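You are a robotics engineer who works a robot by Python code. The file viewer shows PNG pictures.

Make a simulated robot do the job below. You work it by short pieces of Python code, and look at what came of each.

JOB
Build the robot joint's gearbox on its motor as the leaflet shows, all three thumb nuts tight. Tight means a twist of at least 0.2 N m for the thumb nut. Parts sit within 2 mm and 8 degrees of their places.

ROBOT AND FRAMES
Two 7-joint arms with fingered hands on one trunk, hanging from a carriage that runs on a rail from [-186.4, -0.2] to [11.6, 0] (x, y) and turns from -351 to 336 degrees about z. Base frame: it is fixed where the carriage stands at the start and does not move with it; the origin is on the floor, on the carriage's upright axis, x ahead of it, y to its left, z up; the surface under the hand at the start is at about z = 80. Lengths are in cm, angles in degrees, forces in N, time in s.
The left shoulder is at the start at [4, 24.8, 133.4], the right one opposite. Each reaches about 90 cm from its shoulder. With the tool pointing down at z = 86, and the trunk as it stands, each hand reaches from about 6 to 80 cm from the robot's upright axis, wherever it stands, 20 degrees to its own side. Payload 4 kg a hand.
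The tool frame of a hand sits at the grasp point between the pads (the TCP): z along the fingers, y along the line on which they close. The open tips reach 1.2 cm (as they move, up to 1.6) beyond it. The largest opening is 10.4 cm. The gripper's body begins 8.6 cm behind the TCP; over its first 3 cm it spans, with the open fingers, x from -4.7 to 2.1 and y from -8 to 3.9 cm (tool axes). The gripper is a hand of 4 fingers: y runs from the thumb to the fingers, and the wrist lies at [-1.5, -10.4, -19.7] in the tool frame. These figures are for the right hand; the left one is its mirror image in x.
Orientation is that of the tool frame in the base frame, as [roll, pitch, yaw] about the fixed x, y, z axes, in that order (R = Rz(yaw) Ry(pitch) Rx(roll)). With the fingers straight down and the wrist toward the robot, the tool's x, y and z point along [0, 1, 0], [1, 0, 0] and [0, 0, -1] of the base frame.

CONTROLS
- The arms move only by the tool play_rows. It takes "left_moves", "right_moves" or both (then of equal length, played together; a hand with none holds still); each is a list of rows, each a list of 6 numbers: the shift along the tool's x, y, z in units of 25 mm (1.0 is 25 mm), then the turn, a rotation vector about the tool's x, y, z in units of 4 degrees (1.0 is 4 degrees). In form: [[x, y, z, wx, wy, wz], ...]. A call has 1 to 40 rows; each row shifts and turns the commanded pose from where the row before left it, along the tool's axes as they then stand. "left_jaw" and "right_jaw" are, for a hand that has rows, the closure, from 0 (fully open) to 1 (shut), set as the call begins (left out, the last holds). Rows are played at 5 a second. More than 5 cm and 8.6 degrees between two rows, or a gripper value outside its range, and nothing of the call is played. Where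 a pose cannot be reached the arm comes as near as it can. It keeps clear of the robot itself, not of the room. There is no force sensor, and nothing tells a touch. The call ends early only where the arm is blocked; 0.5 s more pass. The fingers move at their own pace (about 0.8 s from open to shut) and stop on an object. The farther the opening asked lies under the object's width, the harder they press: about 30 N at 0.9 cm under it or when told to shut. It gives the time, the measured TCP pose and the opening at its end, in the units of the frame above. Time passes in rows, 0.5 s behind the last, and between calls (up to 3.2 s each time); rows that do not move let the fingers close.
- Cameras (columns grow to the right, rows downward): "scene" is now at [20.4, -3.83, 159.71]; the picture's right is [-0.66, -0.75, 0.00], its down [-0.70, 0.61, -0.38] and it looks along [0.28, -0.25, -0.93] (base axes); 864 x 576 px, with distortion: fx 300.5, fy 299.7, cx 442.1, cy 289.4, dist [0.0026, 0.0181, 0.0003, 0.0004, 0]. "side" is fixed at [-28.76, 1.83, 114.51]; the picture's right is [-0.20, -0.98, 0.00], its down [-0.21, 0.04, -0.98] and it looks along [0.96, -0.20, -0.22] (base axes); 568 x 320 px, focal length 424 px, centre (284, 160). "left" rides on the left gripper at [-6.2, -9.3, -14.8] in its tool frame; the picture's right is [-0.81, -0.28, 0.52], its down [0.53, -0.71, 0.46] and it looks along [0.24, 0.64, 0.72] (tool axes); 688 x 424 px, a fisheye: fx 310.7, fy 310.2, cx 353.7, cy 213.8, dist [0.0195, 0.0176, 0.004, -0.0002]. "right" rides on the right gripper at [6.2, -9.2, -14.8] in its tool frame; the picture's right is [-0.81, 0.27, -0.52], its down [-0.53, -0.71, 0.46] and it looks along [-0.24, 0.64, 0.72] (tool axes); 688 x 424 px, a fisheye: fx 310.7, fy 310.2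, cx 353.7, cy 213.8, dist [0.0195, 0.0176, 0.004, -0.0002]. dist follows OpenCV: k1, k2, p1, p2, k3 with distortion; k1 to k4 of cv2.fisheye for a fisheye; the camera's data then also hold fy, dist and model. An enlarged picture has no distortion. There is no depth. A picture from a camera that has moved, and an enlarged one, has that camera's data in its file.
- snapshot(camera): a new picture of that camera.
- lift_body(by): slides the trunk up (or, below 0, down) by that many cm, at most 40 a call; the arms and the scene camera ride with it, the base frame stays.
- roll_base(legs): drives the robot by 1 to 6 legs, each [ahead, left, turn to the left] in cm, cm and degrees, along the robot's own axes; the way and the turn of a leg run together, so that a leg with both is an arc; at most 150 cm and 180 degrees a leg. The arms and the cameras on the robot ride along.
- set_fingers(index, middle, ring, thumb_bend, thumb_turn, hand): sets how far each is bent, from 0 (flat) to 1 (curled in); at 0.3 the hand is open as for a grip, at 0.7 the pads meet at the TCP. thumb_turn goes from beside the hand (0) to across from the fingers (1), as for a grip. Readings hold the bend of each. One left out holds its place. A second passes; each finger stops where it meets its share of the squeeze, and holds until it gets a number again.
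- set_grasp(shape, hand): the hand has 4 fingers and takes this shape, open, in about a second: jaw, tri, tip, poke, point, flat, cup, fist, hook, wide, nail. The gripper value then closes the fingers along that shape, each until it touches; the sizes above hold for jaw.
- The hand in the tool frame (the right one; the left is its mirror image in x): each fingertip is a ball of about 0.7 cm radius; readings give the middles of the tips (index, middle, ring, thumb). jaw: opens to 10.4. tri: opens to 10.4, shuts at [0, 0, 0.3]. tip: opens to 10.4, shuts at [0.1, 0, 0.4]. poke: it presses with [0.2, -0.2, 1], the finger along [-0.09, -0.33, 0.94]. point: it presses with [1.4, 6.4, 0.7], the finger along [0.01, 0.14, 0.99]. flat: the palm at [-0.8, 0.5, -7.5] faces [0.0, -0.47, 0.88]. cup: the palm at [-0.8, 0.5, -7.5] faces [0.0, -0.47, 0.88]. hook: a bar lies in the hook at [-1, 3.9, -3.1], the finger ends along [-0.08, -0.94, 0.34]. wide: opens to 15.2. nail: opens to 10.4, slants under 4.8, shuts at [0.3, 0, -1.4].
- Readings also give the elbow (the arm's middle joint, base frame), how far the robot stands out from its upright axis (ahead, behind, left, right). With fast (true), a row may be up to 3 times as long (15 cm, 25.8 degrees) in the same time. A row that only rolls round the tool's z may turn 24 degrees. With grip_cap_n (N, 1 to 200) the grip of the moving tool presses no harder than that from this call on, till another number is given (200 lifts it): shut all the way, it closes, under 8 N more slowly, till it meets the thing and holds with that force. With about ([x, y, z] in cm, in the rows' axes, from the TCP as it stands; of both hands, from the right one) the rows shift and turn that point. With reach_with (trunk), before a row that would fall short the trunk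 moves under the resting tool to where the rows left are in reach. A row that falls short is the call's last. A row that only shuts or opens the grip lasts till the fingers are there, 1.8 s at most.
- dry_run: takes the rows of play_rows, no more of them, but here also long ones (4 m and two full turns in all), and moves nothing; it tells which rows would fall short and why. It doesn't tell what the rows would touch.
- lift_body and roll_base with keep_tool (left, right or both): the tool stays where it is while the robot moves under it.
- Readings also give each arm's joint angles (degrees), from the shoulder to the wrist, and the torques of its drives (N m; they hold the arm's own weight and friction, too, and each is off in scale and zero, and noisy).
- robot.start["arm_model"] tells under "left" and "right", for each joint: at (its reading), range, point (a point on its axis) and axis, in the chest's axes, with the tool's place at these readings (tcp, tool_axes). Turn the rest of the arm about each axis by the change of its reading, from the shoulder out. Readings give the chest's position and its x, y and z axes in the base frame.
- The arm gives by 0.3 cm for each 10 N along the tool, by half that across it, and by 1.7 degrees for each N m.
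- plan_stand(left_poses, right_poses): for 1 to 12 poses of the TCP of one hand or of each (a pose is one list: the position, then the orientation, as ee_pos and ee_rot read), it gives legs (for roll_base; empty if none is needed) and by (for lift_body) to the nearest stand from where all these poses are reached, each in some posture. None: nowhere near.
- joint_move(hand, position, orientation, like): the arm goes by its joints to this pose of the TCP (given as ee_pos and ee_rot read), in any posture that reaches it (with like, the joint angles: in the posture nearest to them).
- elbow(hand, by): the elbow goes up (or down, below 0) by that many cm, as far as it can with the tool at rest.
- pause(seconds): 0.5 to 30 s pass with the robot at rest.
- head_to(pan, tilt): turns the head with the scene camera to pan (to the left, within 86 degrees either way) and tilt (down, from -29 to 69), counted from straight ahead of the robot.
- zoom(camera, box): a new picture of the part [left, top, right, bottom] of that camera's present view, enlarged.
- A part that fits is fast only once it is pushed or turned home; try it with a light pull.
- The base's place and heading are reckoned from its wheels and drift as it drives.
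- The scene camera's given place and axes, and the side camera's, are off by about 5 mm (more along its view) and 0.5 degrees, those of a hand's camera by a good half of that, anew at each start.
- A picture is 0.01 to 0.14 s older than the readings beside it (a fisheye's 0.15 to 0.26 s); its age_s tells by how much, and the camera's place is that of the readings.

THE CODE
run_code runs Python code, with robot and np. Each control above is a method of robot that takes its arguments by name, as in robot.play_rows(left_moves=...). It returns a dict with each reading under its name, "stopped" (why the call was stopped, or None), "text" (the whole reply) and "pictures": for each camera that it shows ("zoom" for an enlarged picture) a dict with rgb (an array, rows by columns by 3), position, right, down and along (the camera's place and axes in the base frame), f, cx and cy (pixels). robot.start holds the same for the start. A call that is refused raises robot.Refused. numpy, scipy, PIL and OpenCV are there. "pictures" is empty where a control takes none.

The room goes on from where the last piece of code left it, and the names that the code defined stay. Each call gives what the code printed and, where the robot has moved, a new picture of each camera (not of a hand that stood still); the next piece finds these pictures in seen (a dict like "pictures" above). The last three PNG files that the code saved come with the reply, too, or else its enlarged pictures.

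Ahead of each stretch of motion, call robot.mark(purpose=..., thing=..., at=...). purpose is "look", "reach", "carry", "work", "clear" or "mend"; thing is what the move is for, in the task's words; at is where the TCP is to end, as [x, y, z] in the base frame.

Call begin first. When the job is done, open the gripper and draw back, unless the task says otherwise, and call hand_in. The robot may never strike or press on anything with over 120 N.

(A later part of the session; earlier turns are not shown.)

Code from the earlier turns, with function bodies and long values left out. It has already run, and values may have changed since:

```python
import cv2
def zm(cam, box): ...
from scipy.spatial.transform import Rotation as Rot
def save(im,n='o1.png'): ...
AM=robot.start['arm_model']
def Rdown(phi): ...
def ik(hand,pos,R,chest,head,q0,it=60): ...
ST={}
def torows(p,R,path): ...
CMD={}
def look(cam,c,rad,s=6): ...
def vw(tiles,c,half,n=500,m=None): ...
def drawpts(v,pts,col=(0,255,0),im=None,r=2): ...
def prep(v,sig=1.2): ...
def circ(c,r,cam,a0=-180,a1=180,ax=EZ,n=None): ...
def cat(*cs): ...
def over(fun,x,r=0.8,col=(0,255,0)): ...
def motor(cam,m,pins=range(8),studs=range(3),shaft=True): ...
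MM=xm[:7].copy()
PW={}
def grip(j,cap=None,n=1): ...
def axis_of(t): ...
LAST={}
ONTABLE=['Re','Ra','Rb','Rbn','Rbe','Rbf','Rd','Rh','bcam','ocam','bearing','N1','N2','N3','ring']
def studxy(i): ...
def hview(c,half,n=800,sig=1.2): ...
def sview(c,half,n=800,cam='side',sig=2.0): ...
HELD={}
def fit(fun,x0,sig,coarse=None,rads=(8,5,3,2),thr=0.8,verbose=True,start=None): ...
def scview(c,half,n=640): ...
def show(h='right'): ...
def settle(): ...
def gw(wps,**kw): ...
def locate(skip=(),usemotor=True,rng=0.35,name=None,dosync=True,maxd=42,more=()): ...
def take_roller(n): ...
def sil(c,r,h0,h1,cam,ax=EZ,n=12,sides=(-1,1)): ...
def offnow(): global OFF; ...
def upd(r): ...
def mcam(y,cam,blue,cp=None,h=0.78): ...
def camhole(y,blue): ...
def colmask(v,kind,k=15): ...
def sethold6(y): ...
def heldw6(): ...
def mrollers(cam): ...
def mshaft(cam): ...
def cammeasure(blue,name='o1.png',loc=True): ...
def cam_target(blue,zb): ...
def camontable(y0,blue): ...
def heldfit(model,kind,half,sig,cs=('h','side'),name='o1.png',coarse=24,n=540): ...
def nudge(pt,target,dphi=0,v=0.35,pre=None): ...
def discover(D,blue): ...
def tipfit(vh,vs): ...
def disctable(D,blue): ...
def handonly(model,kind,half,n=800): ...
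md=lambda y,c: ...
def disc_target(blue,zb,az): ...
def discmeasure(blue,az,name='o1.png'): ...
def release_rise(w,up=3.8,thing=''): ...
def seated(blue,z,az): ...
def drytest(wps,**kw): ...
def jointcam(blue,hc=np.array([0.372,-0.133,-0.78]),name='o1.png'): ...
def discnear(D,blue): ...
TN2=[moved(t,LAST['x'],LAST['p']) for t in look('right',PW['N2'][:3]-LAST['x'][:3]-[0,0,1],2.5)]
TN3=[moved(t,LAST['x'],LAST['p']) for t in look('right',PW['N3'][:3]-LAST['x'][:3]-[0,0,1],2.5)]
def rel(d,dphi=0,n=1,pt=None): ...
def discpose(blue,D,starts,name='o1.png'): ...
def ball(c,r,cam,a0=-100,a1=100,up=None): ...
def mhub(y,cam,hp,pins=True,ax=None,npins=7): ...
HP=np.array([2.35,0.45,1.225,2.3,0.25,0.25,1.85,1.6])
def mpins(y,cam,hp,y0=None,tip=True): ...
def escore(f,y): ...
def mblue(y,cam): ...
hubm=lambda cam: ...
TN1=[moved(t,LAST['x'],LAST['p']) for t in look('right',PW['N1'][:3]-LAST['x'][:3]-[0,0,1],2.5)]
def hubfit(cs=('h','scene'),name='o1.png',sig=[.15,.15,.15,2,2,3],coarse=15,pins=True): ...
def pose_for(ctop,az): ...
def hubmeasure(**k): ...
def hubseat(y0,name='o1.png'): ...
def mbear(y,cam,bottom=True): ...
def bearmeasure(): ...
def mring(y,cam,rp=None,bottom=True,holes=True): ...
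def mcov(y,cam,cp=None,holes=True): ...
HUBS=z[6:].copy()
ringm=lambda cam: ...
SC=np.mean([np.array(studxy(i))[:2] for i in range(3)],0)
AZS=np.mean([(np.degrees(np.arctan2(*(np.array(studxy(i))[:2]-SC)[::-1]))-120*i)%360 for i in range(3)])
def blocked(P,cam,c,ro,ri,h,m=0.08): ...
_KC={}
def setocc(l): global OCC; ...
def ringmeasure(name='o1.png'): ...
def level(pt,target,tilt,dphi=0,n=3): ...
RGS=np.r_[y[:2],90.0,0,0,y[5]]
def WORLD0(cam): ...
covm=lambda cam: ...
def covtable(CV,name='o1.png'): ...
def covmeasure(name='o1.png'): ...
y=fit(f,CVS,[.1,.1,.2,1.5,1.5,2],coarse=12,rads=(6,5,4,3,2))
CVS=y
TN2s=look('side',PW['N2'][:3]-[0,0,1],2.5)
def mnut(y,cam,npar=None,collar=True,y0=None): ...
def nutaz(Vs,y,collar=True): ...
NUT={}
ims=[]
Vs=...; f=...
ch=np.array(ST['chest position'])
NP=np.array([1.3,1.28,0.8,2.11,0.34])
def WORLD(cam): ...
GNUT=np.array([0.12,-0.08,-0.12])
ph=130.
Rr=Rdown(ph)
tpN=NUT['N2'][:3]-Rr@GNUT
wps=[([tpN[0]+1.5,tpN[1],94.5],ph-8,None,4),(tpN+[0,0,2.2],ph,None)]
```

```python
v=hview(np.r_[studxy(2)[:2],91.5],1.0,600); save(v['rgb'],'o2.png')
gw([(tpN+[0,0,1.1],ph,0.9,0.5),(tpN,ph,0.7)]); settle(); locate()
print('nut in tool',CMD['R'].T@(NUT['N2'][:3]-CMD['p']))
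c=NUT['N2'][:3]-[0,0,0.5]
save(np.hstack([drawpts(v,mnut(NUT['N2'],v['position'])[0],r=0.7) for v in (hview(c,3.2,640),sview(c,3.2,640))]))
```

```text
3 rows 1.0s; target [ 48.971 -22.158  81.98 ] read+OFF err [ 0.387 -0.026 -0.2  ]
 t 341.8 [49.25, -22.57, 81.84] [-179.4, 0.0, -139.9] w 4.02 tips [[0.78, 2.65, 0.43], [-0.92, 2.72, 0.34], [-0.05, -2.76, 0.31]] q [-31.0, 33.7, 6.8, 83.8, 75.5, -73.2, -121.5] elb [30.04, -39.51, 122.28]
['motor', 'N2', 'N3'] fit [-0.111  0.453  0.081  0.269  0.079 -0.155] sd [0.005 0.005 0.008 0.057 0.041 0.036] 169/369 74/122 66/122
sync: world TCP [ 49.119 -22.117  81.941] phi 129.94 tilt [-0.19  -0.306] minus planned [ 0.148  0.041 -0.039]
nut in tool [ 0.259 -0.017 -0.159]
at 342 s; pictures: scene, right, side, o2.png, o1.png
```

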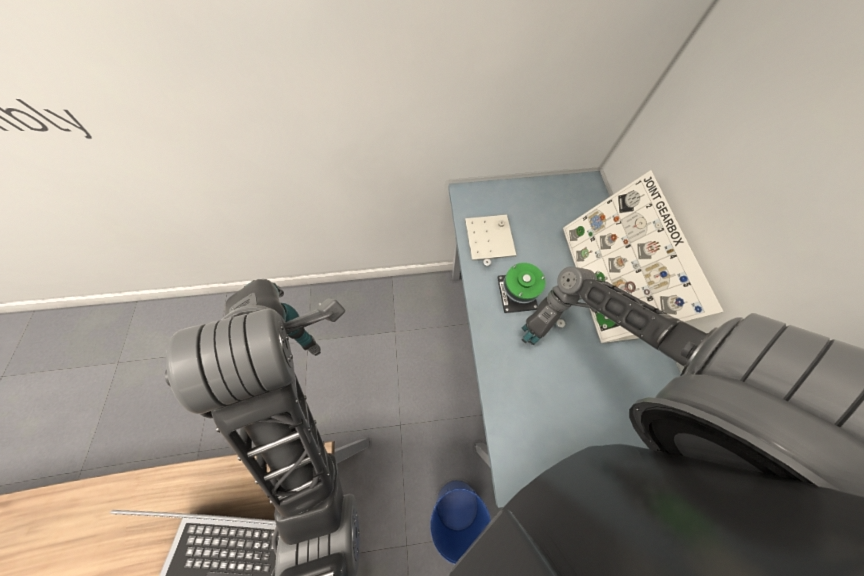

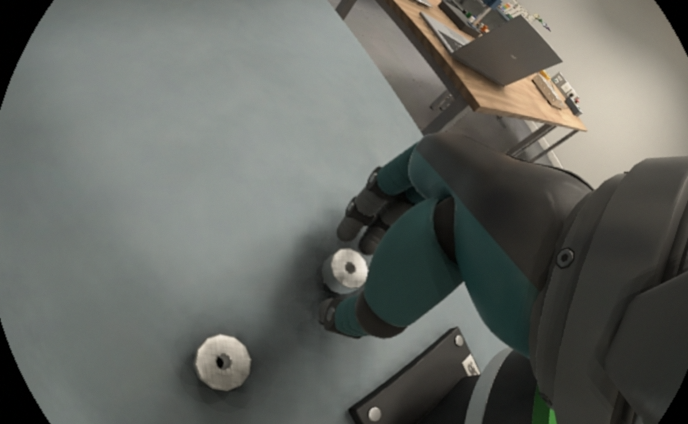

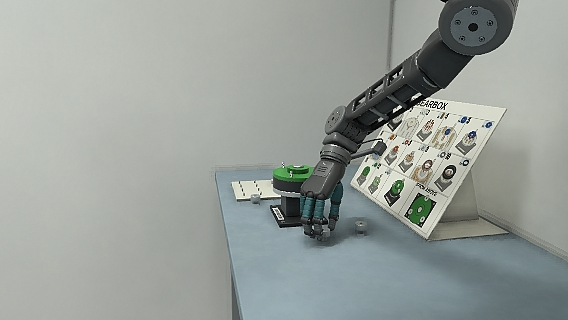

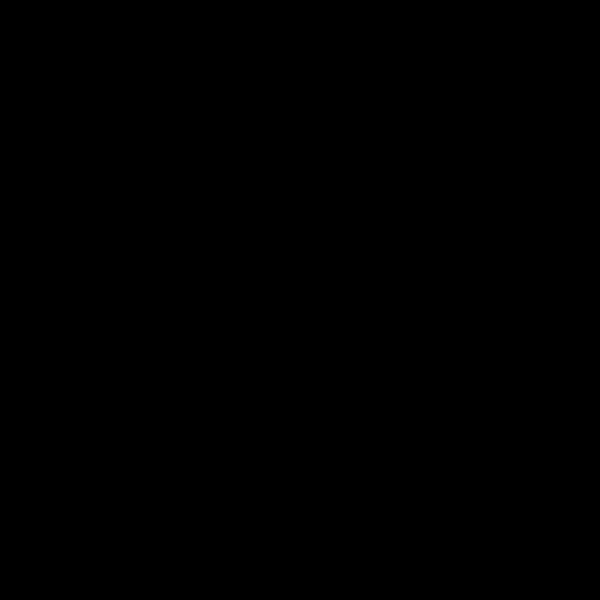

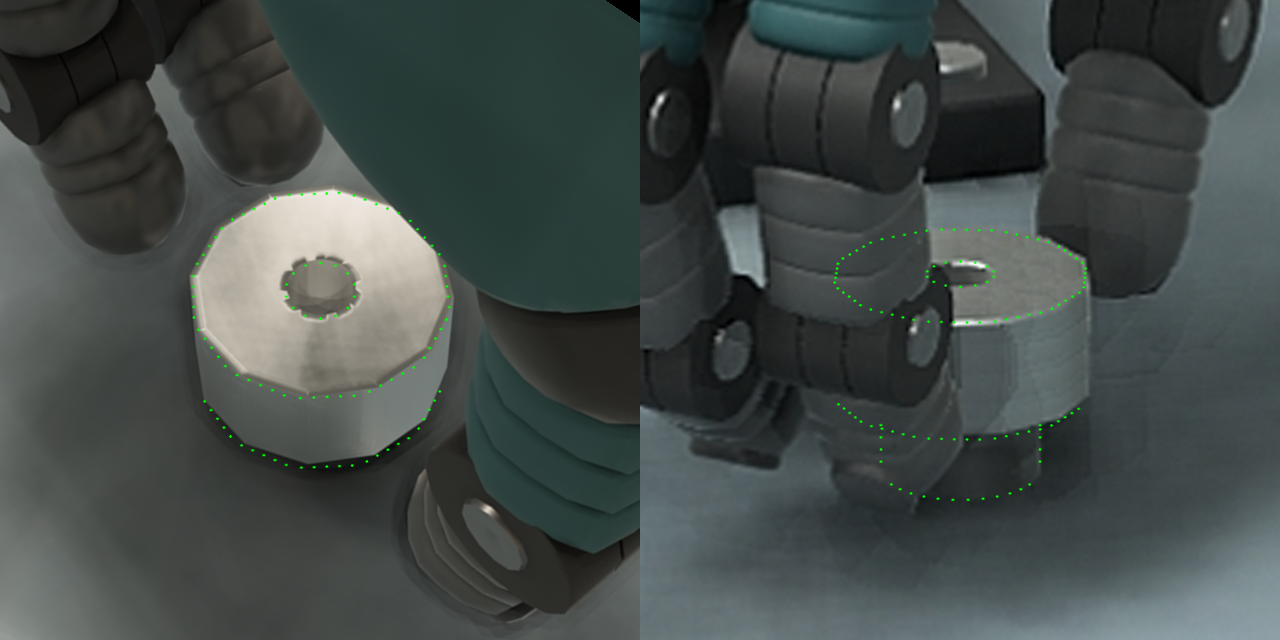

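```python
R_=CMD['R']; tgt=CMD['p']+R_@np.array([0.08,0.03,0.0])
upd(robot.play_rows(right_moves=torows(CMD['p'],R_,[(tgt,R_)]))); CMD['p']=tgt
grip(1,8); ONTABLE.remove('N2'); sethold6(NUT['N2']); HELD['c'][:2]=[0.12,-0.1]
up=CMD['p']+[0,0,1.6]
robot.mark(purpose='carry',thing='thumb nut 1',at=list(map(float,up)))
gw([(up,None,0.9)]); settle(); locate()
def nutfit(cs=('h','side'),sig=[.12,.12,.12,2.5,2.5,6],name='o1.png',half=2.2,y0=None,hold=True,coarse=18,findaz=True):
    y0=heldw6() if y0 is None else np.array(y0,float); c=y0[:3]-[0,0,0.9]
    Vs=[hview(c,half,560) if k=='h' else (sview(c,half,560) if k=='side' else scview(c,half,560)) for k in cs]
    f=lambda y:[(v,mnut(y,v['position'],y0=y0)) for v in Vs]
    y=fit(f,y0,sig,coarse=coarse,rads=(8,6,5,4,3,2),thr=0.5,verbose=False)
    if findaz:
        a=nutaz(Vs[:1],y); y0=y0.copy(); y0[5]=y[5]=y0[5]+(a-y0[5]+15)%30-15
    y=fit(f,y0,sig,rads=(5,4,3,2,2),thr=0.5,start=y)
    if hold: sethold6(y)
    LAST['ims']=over(f,y); LAST['Vs']=Vs
    if name: save(np.hstack(LAST['ims']),name)
    return y
y=nutfit()
```

```text
t 344.6 [48.91, -22.6, 81.94] [-179.4, 0.0, -139.9] w 1.89 tips [[0.79, 1.65, 0.43], [-0.9, 1.71, 0.33], [-0.07, -1.79, 0.28]] q [-31.2, 33.6, 6.8, 84.0, 75.5, -73.2, -121.4] elb [30.19, -39.48, 122.38]
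in tool [ 0.179 -0.047 -0.159] [-0.002 -0.006 -1.   ] az -105.1
3 rows 1.2s; target [ 49.038 -22.146  83.541] read+OFF err [ 0.319 -0.088 -0.101]
 t 345.8 [49.25, -22.62, 83.5] [-179.4, 0.0, -139.9] w 1.88 tips [[0.79, 1.65, 0.43], [-0.9, 1.71, 0.33], [-0.07, -1.79, 0.28]] q [-33.3, 34.6, 8.3, 87.7, 76.0, -74.0, -119.5] elb [29.78, -40.05, 123.36]
['motor', 'N3'] fit [-0.144  0.474  0.095  0.19   0.021 -0.192] sd [0.007 0.006 0.013 0.075 0.053 0.05 ] 174/369 66/122
sync: world TCP [ 49.106 -22.146  83.575] phi 129.91 tilt [-0.27  -0.364] minus planned [0.067 0.    0.035]
fit [ 48.995 -22.248  83.793   0.553  -1.928  30.718] sd [0.005 0.005 0.007 0.317 0.448 1.06 ] 43/99 26/119
in tool [ 0.15  -0.01  -0.218] [ 0.03   0.007 -1.   ] az -99.2
at 346 s; pictures: scene, right, side, o1.png
```

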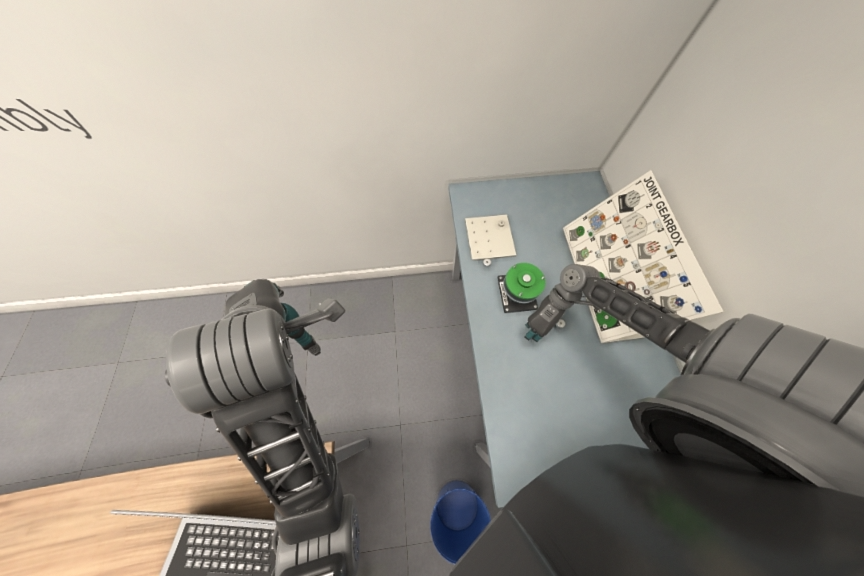

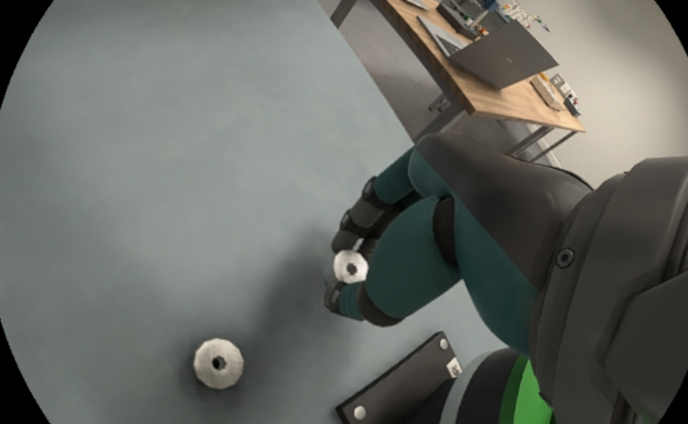

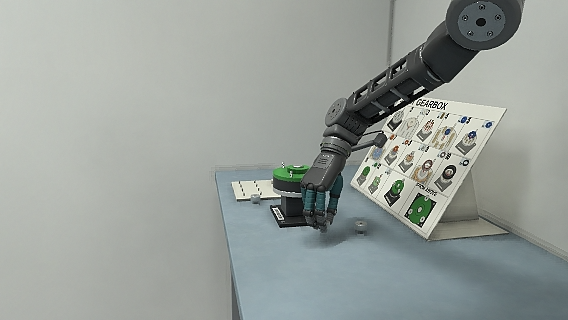

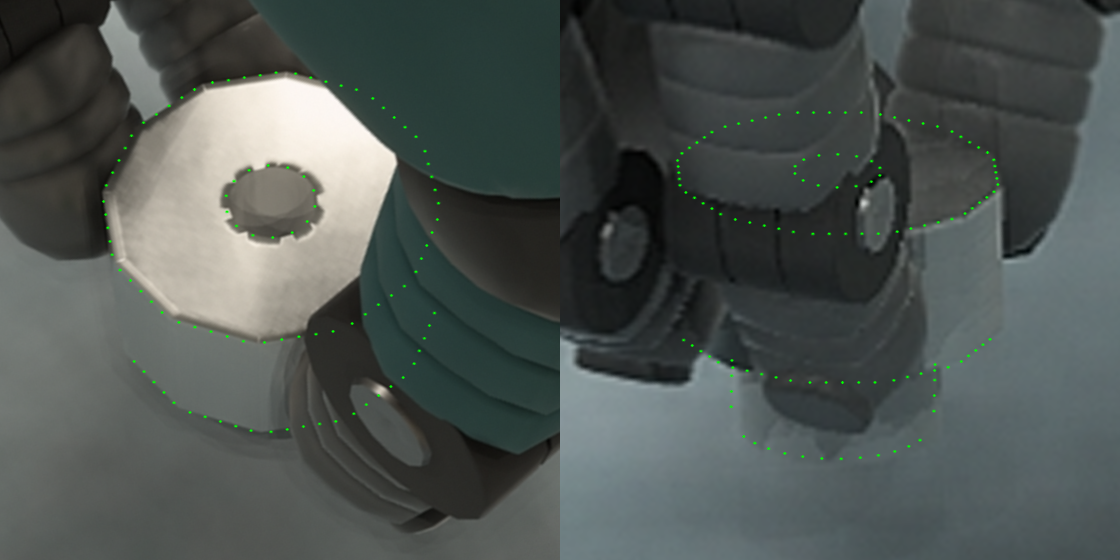

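```python
HELD['ax']=np.array([0.012,0.003,-1.]); HELD['ax']/=np.linalg.norm(HELD['ax'])
S1=np.array(studxy(1))[:2]
tp,Rt=pose_for(np.r_[S1,92.2+0.45+2.11],HELD['az']+130); p=CMD['p'].copy(); print(tp)
robot.mark(purpose='carry',thing='thumb nut 1',at=list(map(float,tp-[0,0,1.0])))
wps=[([p[0]+0.5,p[1]+0.3,95.6],Rt,None,3.0),([tp[0],tp[1],95.6],Rt,None,1.0),(tp,Rt,1.2)]
gw(wps); settle()
def nutmeasure(S,cs=('h','side','scene'),**k):
    setocc([(heldw6()[:3],1.3,-1,2.1)]); locate()
    y=nutfit(cs=cs,name=None,**k); b=y[:3]-NP[3]*axis_of(y[3:5]); ims=LAST['ims']
    for v,im in zip(LAST['Vs'],ims): drawpts(v,cat(sil(np.r_[S,90.8],0.3,0,1.3,v['position']),circ(np.r_[S,92.2],0.2,v['position'],n=12),mcov(CVS,v['position']))[0],(255,0,0),im,0.8)
    save(np.hstack(ims)); print('collar bottom',b,'offset',b[:2]-S,'top offset',y[:2]-S,'tilt',y[3:5]); return y,b
y,b=nutmeasure(S1,half=2.6)
```

```text
[ 58.593 -17.467  94.54 ]
9 rows 2.2s; target [ 58.593 -17.467  94.54 ] read+OFF err [ 0.123 -0.136 -0.003]
 t 348.5 [58.61, -17.99, 94.6] [179.8, -0.9, -139.4] w 1.77 tips [[0.89, 1.23, 0.32], [-0.91, 1.72, 0.45], [-0.07, -1.79, 0.28]] q [-22.8, 43.9, 9.2, 94.1, 82.0, -85.6, -105.0] elb [36.84, -39.92, 124.75]
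['motor', 'N3'] Traceback (most recent call last):
  File "code33", line 17, in fit
    for j,(v,uv,n) in enumerate(uvn(x)):
                                ~~~^^^
  File "code33", line 6, in uvn
    for v,(P,Tt) in fun(x):
                    ~~~^^^
  File "code46", line 26, in <lambda>
    f1=lambda x:[(moved(v,x,p),gf(v['position']+x[:3])) for v,gf in Vw]
                               ~~^^^^^^^^^^^^^^^^^^^^^
  File "code149", line 11, in WORLD
    keep=_KC[k[0]][1]; return P[keep],T[keep]
                              ~^^^^^^
IndexError: boolean index did not match indexed array along axis 0; size of axis is 446 but size of corresponding boolean axis is 476
at 349 s; pictures: scene, right, side, 4839_zoom.png, 4840_zoom.png, 4842_zoom.png
```

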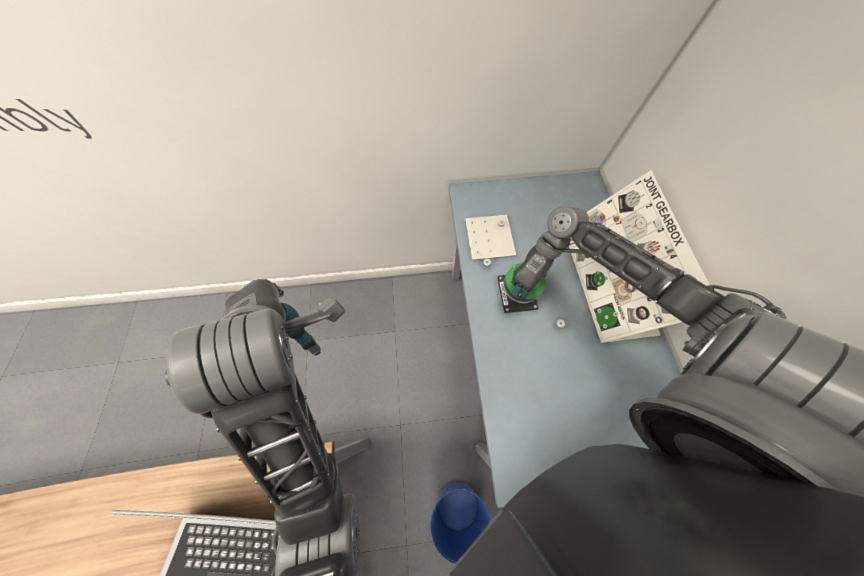

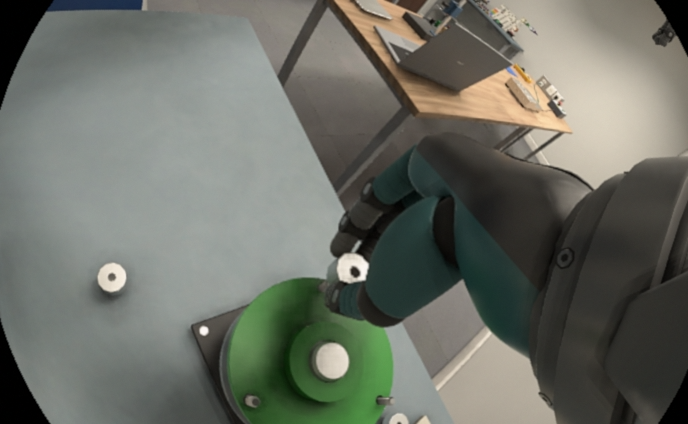

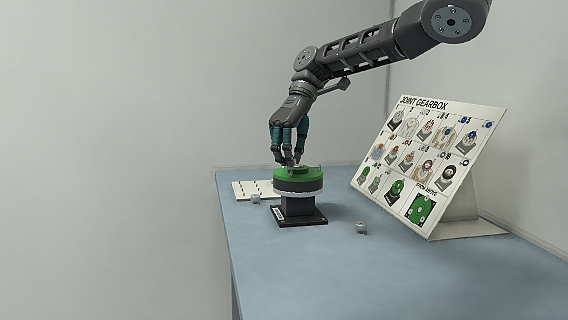

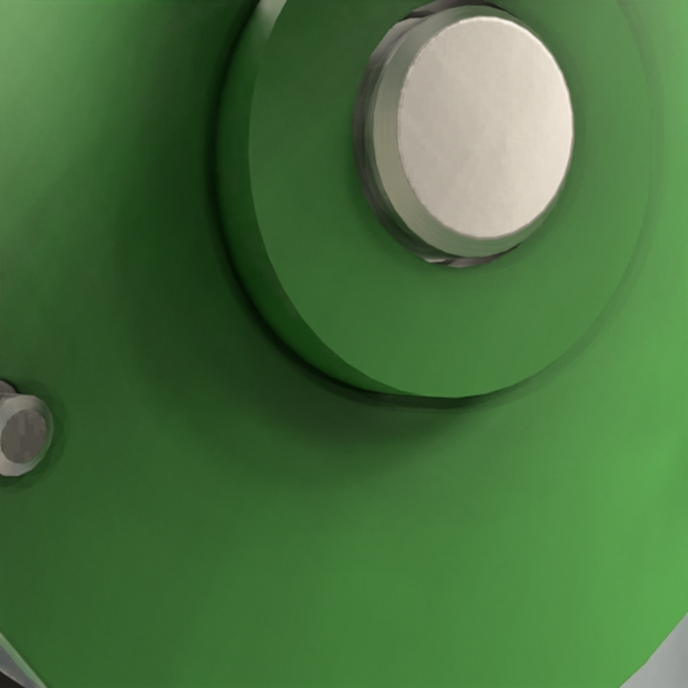

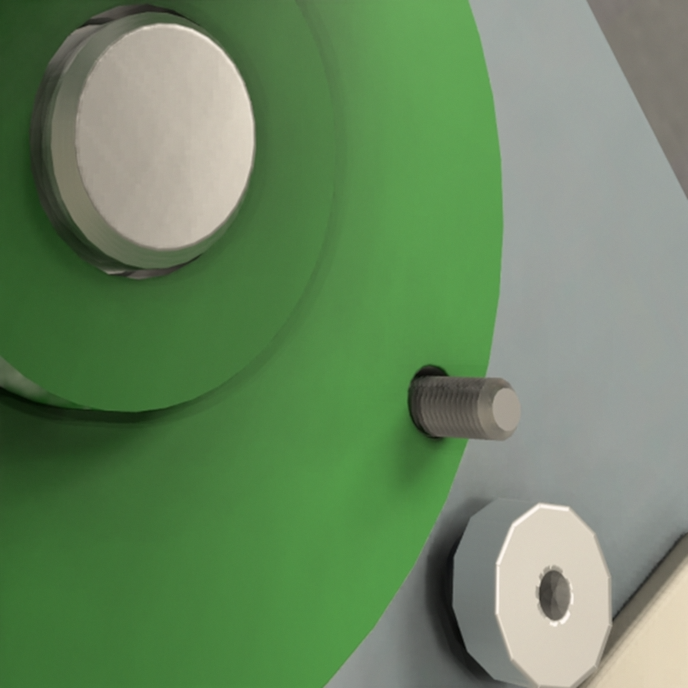

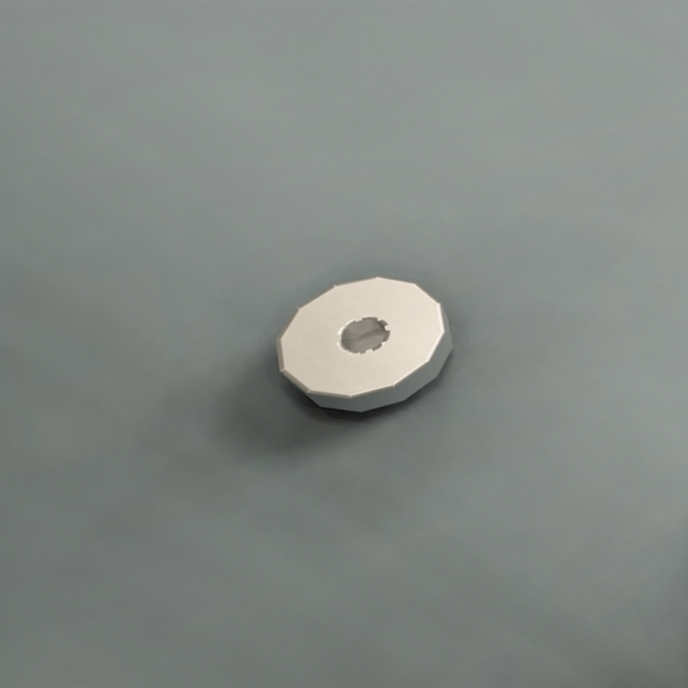

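```python
def WORLD(cam):
    c=CVS[:3]; P,T=cat(motor(cam,MM,pins=[]),circ(RGS[:3]-[0,0,2.5],5.8,cam,-50,50,n=40),circ(c,5.785,cam,n=120),circ(c+[0,0,1.12],2.5,cam,n=60),circ(c,2.5,cam,-60,60,n=16),circ(c-[0,0,0.79],5.785,cam,-40,40,n=30),circ(HUBS[:3]+[0,0,HP[3]],HP[2]-HP[4]*0.55,cam,n=36),*[circ(np.r_[studxy(i)[:2],92.2],0.2,cam,n=12) for i in range(3)])
    k=[kk for kk,(c0,_) in _KC.items() if np.linalg.norm(c0-cam)<2.5]
    if not k:
        keep=~blocked(P,cam,CVS[:3]-[0,0,0.05],5.66,-1,3.2,m=0.03)&~blocked(P,cam,CVS[:3]+[0,0,1.07],2.4,-1,1.0,m=0.03)
        for o in OCC: keep&=~blocked(P,cam,*o)
        _KC[len(_KC)]=(np.array(cam),keep); k=[len(_KC)-1]
    keep=_KC[k[0]][1]; return P[keep],T[keep]
y,b=nutmeasure(S1,half=2.6)
```

```text
['motor', 'N3'] fit [-0.013  0.551 -0.021  0.198  0.194 -0.244] sd [0.006 0.009 0.013 0.062 0.059 0.047] 292/377 93/122
sync: world TCP [ 58.597 -17.429  94.589] phi 130.35 tilt [-0.232  1.009] minus planned [0.004 0.038 0.049]
fit [ 58.584 -17.359  94.772  -2.22   -0.214  29.616] sd [0.008 0.006 0.006 0.284 0.59  1.669] 26/99 38/119 9/99
in tool [-0.032  0.063 -0.182] [-0.006  0.04  -0.999] az -100.7
collar bottom [ 58.592 -17.441  92.663] offset [0.105 0.129] top offset [0.097 0.211] tilt [-2.22  -0.214]
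at 349 s; pictures: o1.png
```

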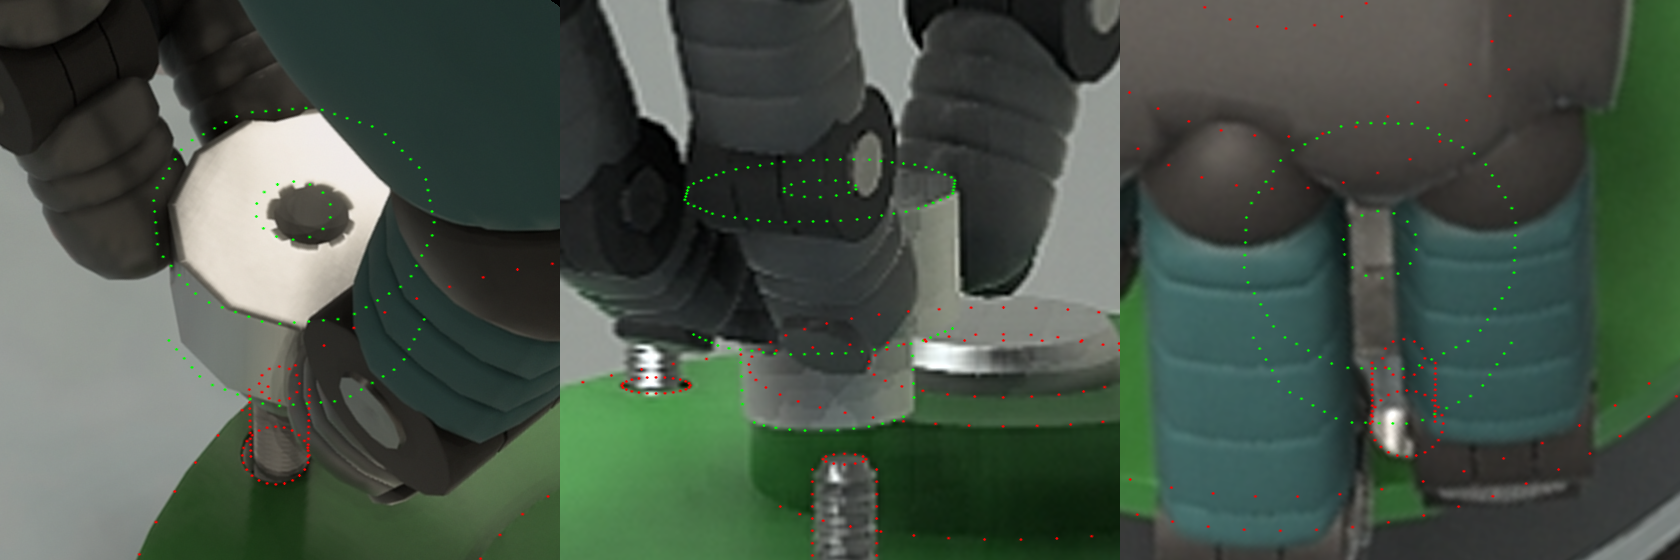

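```python
def nutfit2(y0,half=2.2,cs=('h','side'),hold=True,name='o1.png',S=None,tilts=(0,),sig=[.25,.25,.2,5,5,6]):
    y0=np.array(y0,float); c=y0[:3]-[0,0,0.9]
    Vs=[hview(c,half,560) if k=='h' else (sview(c,half,560) if k=='side' else scview(c,half,560)) for k in cs]
    # bright top face in the hand view: start from the best shift there
    vh=Vs[0]; best=[]
    for dx in np.arange(-0.3,0.31,0.06):
        for dy in np.arange(-0.3,0.31,0.06):
            yy=y0+[dx,dy,0,0,0,0]; best.append((escore(lambda y:[(vh,cat(circ(y[:3],1.26,vh['position'],n=60),circ(y[:3],0.37,vh['position'],n=20)))],yy),dx,dy))
    best.sort(reverse=True); res=[]
    for _,dx,dy in best[:3]:
        s=y0+[dx,dy,0,0,0,0]; s[5]=y0[5]+(nutaz([vh],s)-y0[5]+15)%30-15
        for t in tilts:
            s2=s.copy(); s2[3:5]=s[3:5]+t; f=lambda y:[(v,mnut(y,v['position'],y0=s2)) for v in Vs]
            y=fit(f,s2,sig,rads=(10,8,6,4,3,2),thr=0.5,verbose=False); res.append((escore(f,y),y,s2))
    res.sort(key=lambda r:-r[0]); _,y,s2=res[0]; print([(int(a),np.round(b,2).tolist()) for a,b,_ in res[:3]])
    ims=over(lambda y:[(v,mnut(y,v['position'],y0=s2)) for v in Vs],y)
    if S is not None:
        for v,im in zip(Vs,ims): drawpts(v,cat(sil(np.r_[S,90.8],0.3,0,1.3,v['position']),circ(np.r_[S,92.2],0.2,v['position'],n=12))[0],(255,0,0),im,0.8)
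    if name: save(np.hstack(ims),name)
    if hold: sethold6(y)
    b=y[:3]-NP[3]*axis_of(y[3:5])
    if S is not None: print('collar bottom',b,'offset',b[:2]-S,'top offset',y[:2]-S,'tilt',y[3:5])
    return y,b
y,b=nutfit2(heldw6(),S=S1,tilts=(np.array([0,0]),np.array([3,3]),np.array([3,-3]),np.array([-3,3]),np.array([-3,-3])))
```

```text
[(18077, [58.72, -17.34, 94.74, -4.38, -3.18, 32.41]), (17810, [58.72, -17.34, 94.74, -4.28, -3.33, 31.73]), (17138, [58.74, -17.36, 94.75, -3.19, -2.2, 33.07])]
in tool [-0.15  -0.008 -0.152] [ 0.009  0.102 -0.995] az -97.9
collar bottom [ 58.836 -17.498  92.638] offset [0.349 0.071] top offset [0.232 0.232] tilt [-4.379 -3.18 ]
at 349 s; pictures: o1.png
```

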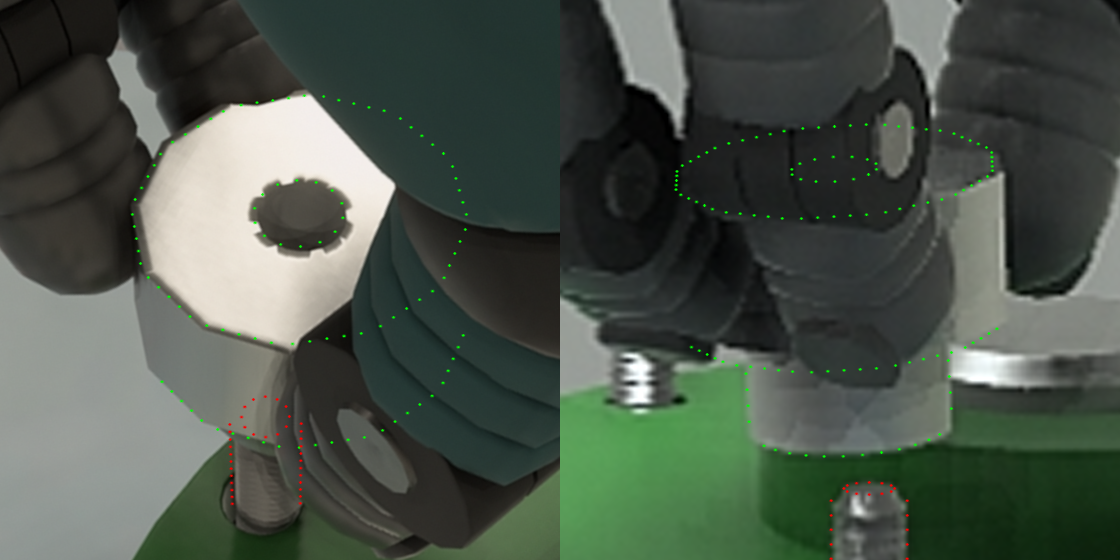

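```python
_mnut0=mnut
def mnut(y,cam,npar=None,collar=True,y0=None):
    R,th,rc,H,rb=NP if npar is None else npar; P,T=_mnut0(y,cam,npar,collar,y0)
    ax=axis_of(y[3:5]); Rm=Rot.from_rotvec(np.radians([y[3],y[4],0])).as_matrix()@Rot.from_euler('z',y[5],degrees=True).as_matrix(); c=np.array(y[:3],float); yr=y if y0 is None else y0
    ac=np.degrees(np.arctan2(cam[1]-yr[1],cam[0]-yr[0]))-yr[5]; D=np.hypot(cam[1]-yr[1],cam[0]-yr[0]); cs=[(P,T)]; h=np.linspace(0.12,th-0.1,12)[:,None]
    for s in (-1,1):
        k=np.round((ac+s*np.degrees(np.arccos(min(R/D,1))))/30); v=(R-0.005)*np.array([np.cos(k*np.pi/6),np.sin(k*np.pi/6),0]); cs.append((c+Rm@v-h*ax,np.tile(ax,(12,1))))
    if collar and np.degrees(np.arctan2(cam[2]-yr[2],D))<40: cs.append(sil(c,rc,-H+0.06,-th-0.25,cam,ax,n=8))
    return cat(*cs)
y0=heldw6(); y0[3:5]=[-1,-1]
y,b=nutfit2(y0,S=S1,tilts=(np.array([0,0]),np.array([1,1]),np.array([-1,-1])),sig=[.25,.25,.2,1.5,1.5,6])
```

```text
[(28992, [58.75, -17.39, 94.77, -2.33, -1.63, 32.12]), (28640, [58.74, -17.37, 94.74, -2.98, -1.78, 32.7]), (28563, [58.75, -17.37, 94.74, -2.91, -1.6, 32.73])]
in tool [-0.139 -0.069 -0.187] [ 0.011  0.058 -0.998] az -98.2
collar bottom [ 58.811 -17.476  92.667] offset [0.324 0.093] top offset [0.264 0.179] tilt [-2.33  -1.628]
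at 349 s; pictures: o1.png
```

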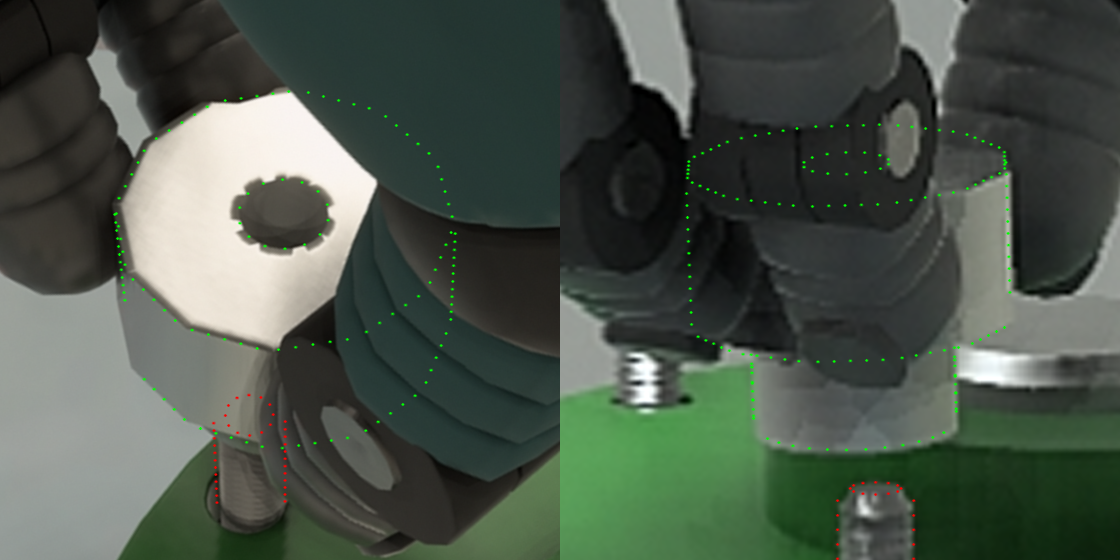

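```python
level(b,[b[0]-0.28,b[1]-0.08,92.33],y[3:5]*0.8,0,n=3); show()
setocc([(heldw6()[:3],1.3,-1,2.1)]); locate()
y,b=nutfit2(heldw6(),S=S1,tilts=(np.array([0,0]),np.array([1,1]),np.array([-1,-1])),sig=[.25,.25,.2,1.5,1.5,6])
```

```text
t 350.5 [58.39, -18.04, 94.26] [177.7, -0.5, -139.4] w 1.82 tips [[0.89, 1.23, 0.32], [-0.86, 1.59, 0.39], [-0.07, -1.79, 0.28]] q [-22.6, 43.3, 9.4, 92.4, 83.6, -86.1, -107.1] elb [36.54, -40.36, 124.25]
['motor', 'N3'] fit [-0.013  0.528 -0.051  0.153  0.153 -0.29 ] sd [0.005 0.008 0.013 0.061 0.058 0.047] 288/379 88/122
sync: world TCP [ 58.377 -17.512  94.209] phi 130.29 tilt [1.584 2.021] minus planned [ 0.016  0.059 -0.049]
[(29209, [58.52, -17.43, 94.36, -2.27, -1.58, 32.71]), (29208, [58.53, -17.46, 94.36, -1.35, -0.15, 32.89]), (29138, [58.53, -17.45, 94.35, -1.66, -1.11, 32.84])]
in tool [-0.154 -0.023 -0.155] [ 0.004  0.092 -0.996] az -97.6
collar bottom [ 58.573 -17.518  92.254] offset [0.086 0.051] top offset [0.028 0.135] tilt [-2.274 -1.576]
at 351 s; pictures: scene, right, side, o1.png
```

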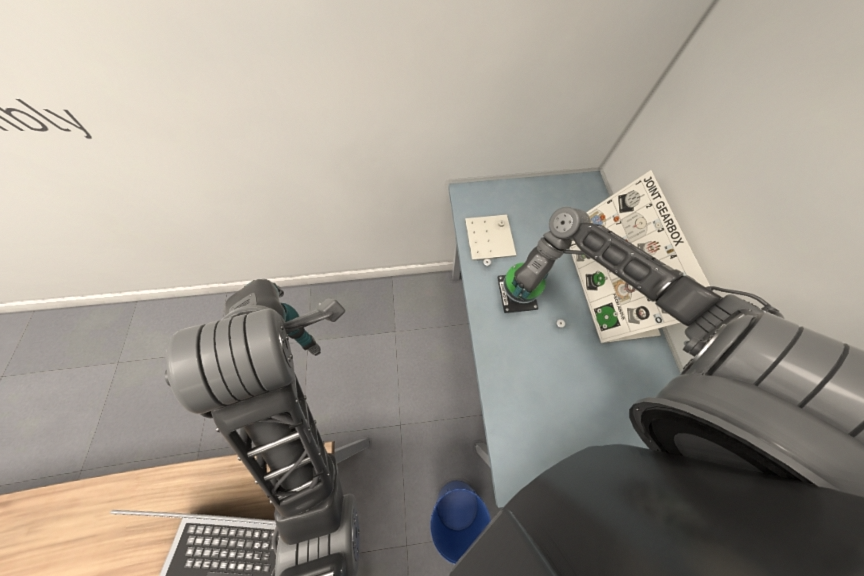

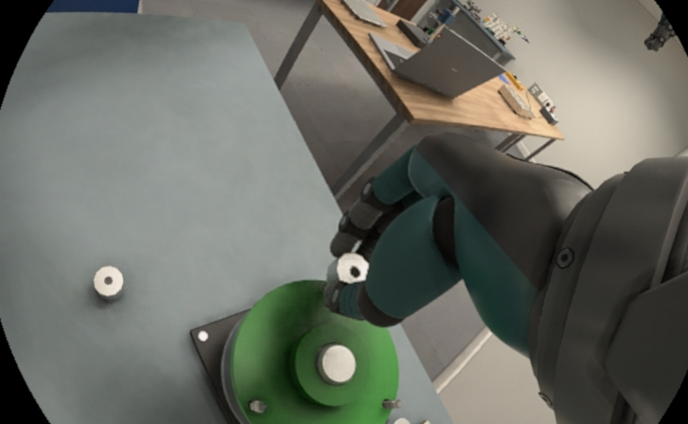

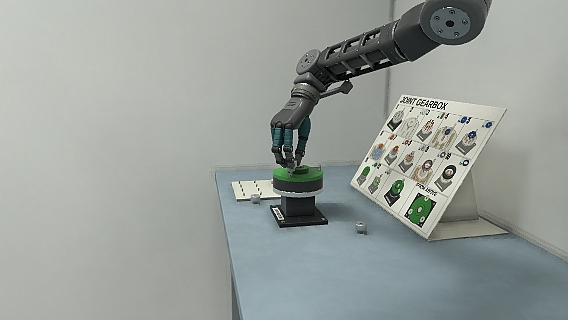

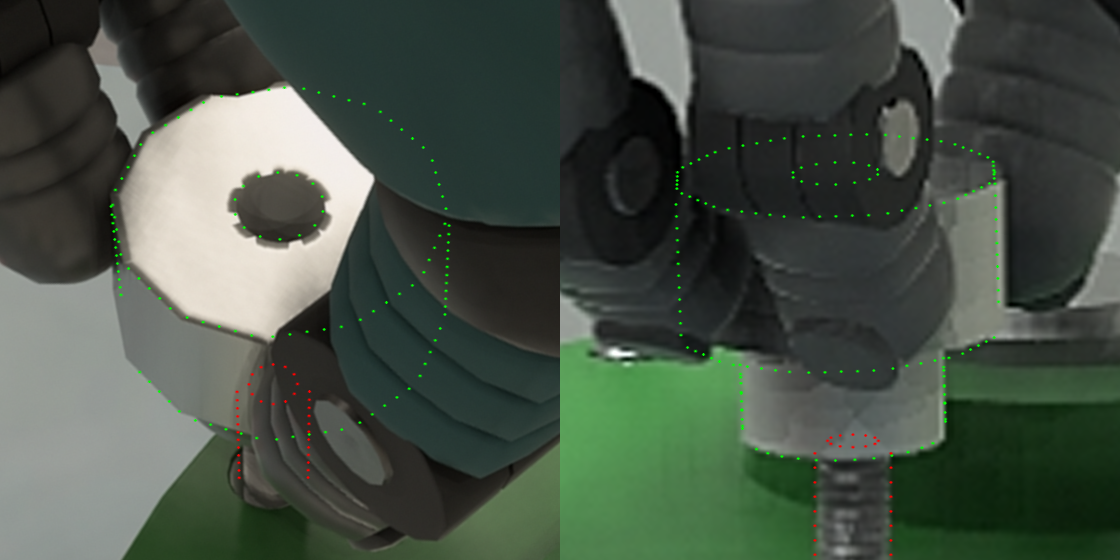

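```python
p=CMD['p'].copy(); R0=CMD['R']
ds=[(-0.035,-0.06,-0.03),(-0.04,-0.07,-0.14),(-0.04,-0.07,-0.28),(-0.04,-0.07,-0.42),(-0.04,-0.07,-0.52)]
r=upd(robot.play_rows(right_moves=torows(p,R0,[(p+d,R0) for d in ds]))); CMD['p']=p+ds[-1]; print(r.get('stopped')); settle(); show()
setocc([(heldw6()[:3],1.3,-1,2.1)]); locate()
y0=heldw6(); y0[3:5]=0
y,b=nutfit2(y0,S=S1,tilts=(np.array([0,0]),),sig=[.25,.25,.3,1.5,1.5,6])
```

```text
None
 t 352.4 [58.35, -18.19, 93.7] [177.8, -0.5, -139.4] w 1.84 tips [[0.89, 1.23, 0.32], [-0.9, 1.62, 0.28], [-0.07, -1.79, 0.28]] q [-22.3, 43.0, 9.0, 91.7, 83.3, -85.7, -107.6] elb [36.64, -39.84, 124.44]
['motor', 'N3'] fit [-0.011  0.623  0.028  0.216  0.181 -0.284] sd [0.005 0.008 0.012 0.059 0.057 0.046] 286/378 90/122
sync: world TCP [ 58.339 -17.567  93.728] phi 130.30 tilt [1.571 1.985] minus planned [0.002 0.015 0.039]
[(29515, [58.5, -17.53, 93.88, -0.93, -0.02, 39.23]), (29449, [58.5, -17.52, 93.88, -1.37, -1.21, 33.07]), (28745, [58.5, -17.53, 93.88, -0.88, -0.62, 31.28])]
in tool [-0.142 -0.069 -0.162] [-0.002  0.056 -0.998] az -91.1
collar bottom [ 58.498 -17.566  91.775] offset [0.011 0.004] top offset [0.01  0.038] tilt [-0.93  -0.016]
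at 352 s; pictures: scene, right, side, o1.png
```

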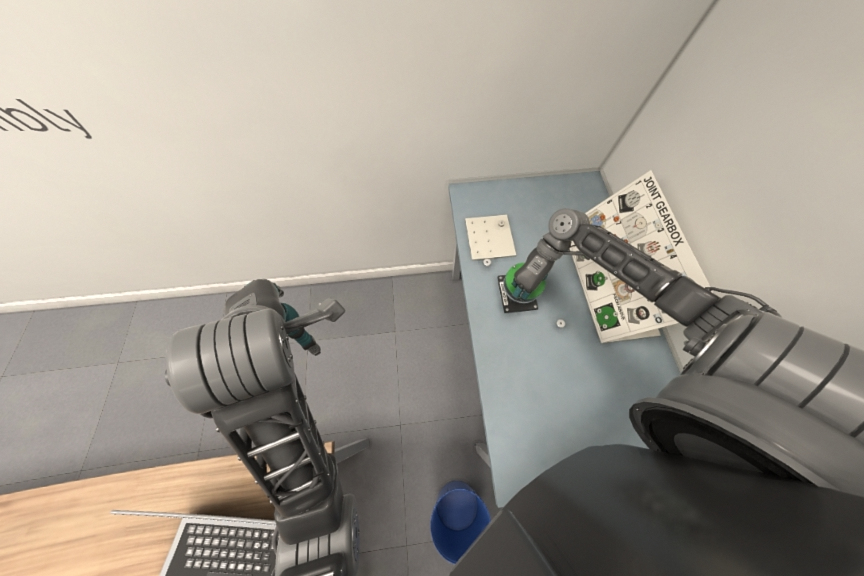

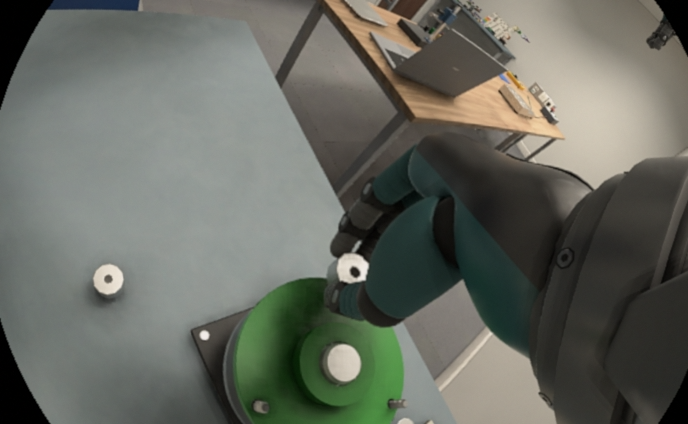

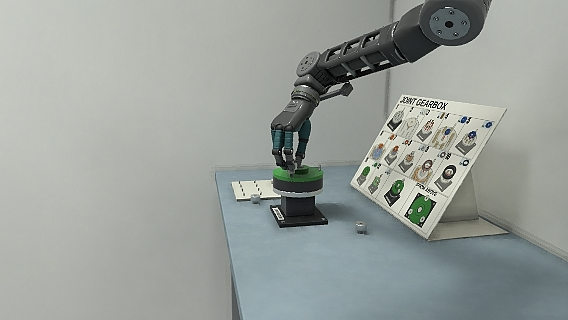

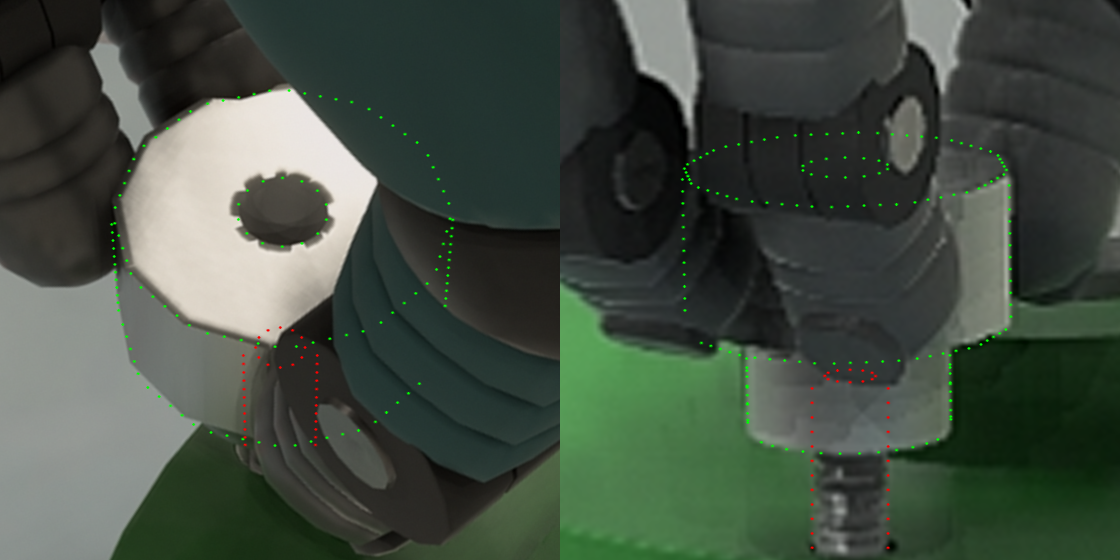

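```python
rel([0,0,-0.5],n=4); show()
setocc([(heldw6()[:3],1.3,-1,2.1)]); locate()
y0=heldw6(); y0[3:5]=0
def collarz(S,z0):
    """collar's lower edge, from the side camera"""
    v=sview(np.r_[S,z0+0.5],2.0,560); zs=np.arange(90.7,92.4,0.01)
    sc=[escore(lambda z:[(v,cat(circ(np.r_[S,z],0.8,v['position'],-75,75,n=30)))],z) for z in zs]; return zs,np.array(sc),v
y,b=nutfit2(y0,S=S1,tilts=(np.array([0,0]),),sig=[.25,.25,.3,1.5,1.5,6])
```

```text
t 354.1 [58.3, -18.08, 93.22] [177.8, -0.4, -139.4] w 1.84 tips [[0.89, 1.23, 0.32], [-0.89, 1.57, 0.31], [-0.07, -1.79, 0.28]] q [-21.9, 42.8, 8.5, 90.8, 83.0, -85.4, -108.3] elb [36.79, -39.87, 124.09]
['motor', 'N3'] fit [ 0.05   0.459 -0.035  0.159  0.198 -0.284] sd [0.005 0.007 0.011 0.058 0.056 0.046] 282/378 89/122
sync: world TCP [ 58.35  -17.621  93.185] phi 130.30 tilt [1.578 1.926] minus planned [ 0.011 -0.054 -0.043]
[(29046, [58.52, -17.55, 93.33, -1.36, -0.78, 21.5]), (28584, [58.51, -17.56, 93.32, -1.23, -1.75, 30.03]), (27490, [58.53, -17.6, 93.36, 0.2, -0.29, 29.16])]
in tool [-0.178 -0.048 -0.146] [ 0.003  0.07  -0.998] az -108.8
collar bottom [ 58.55  -17.597  91.218] offset [ 0.063 -0.028] top offset [0.035 0.022] tilt [-1.358 -0.781]
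at 354 s; pictures: scene, right, side, o1.png
```

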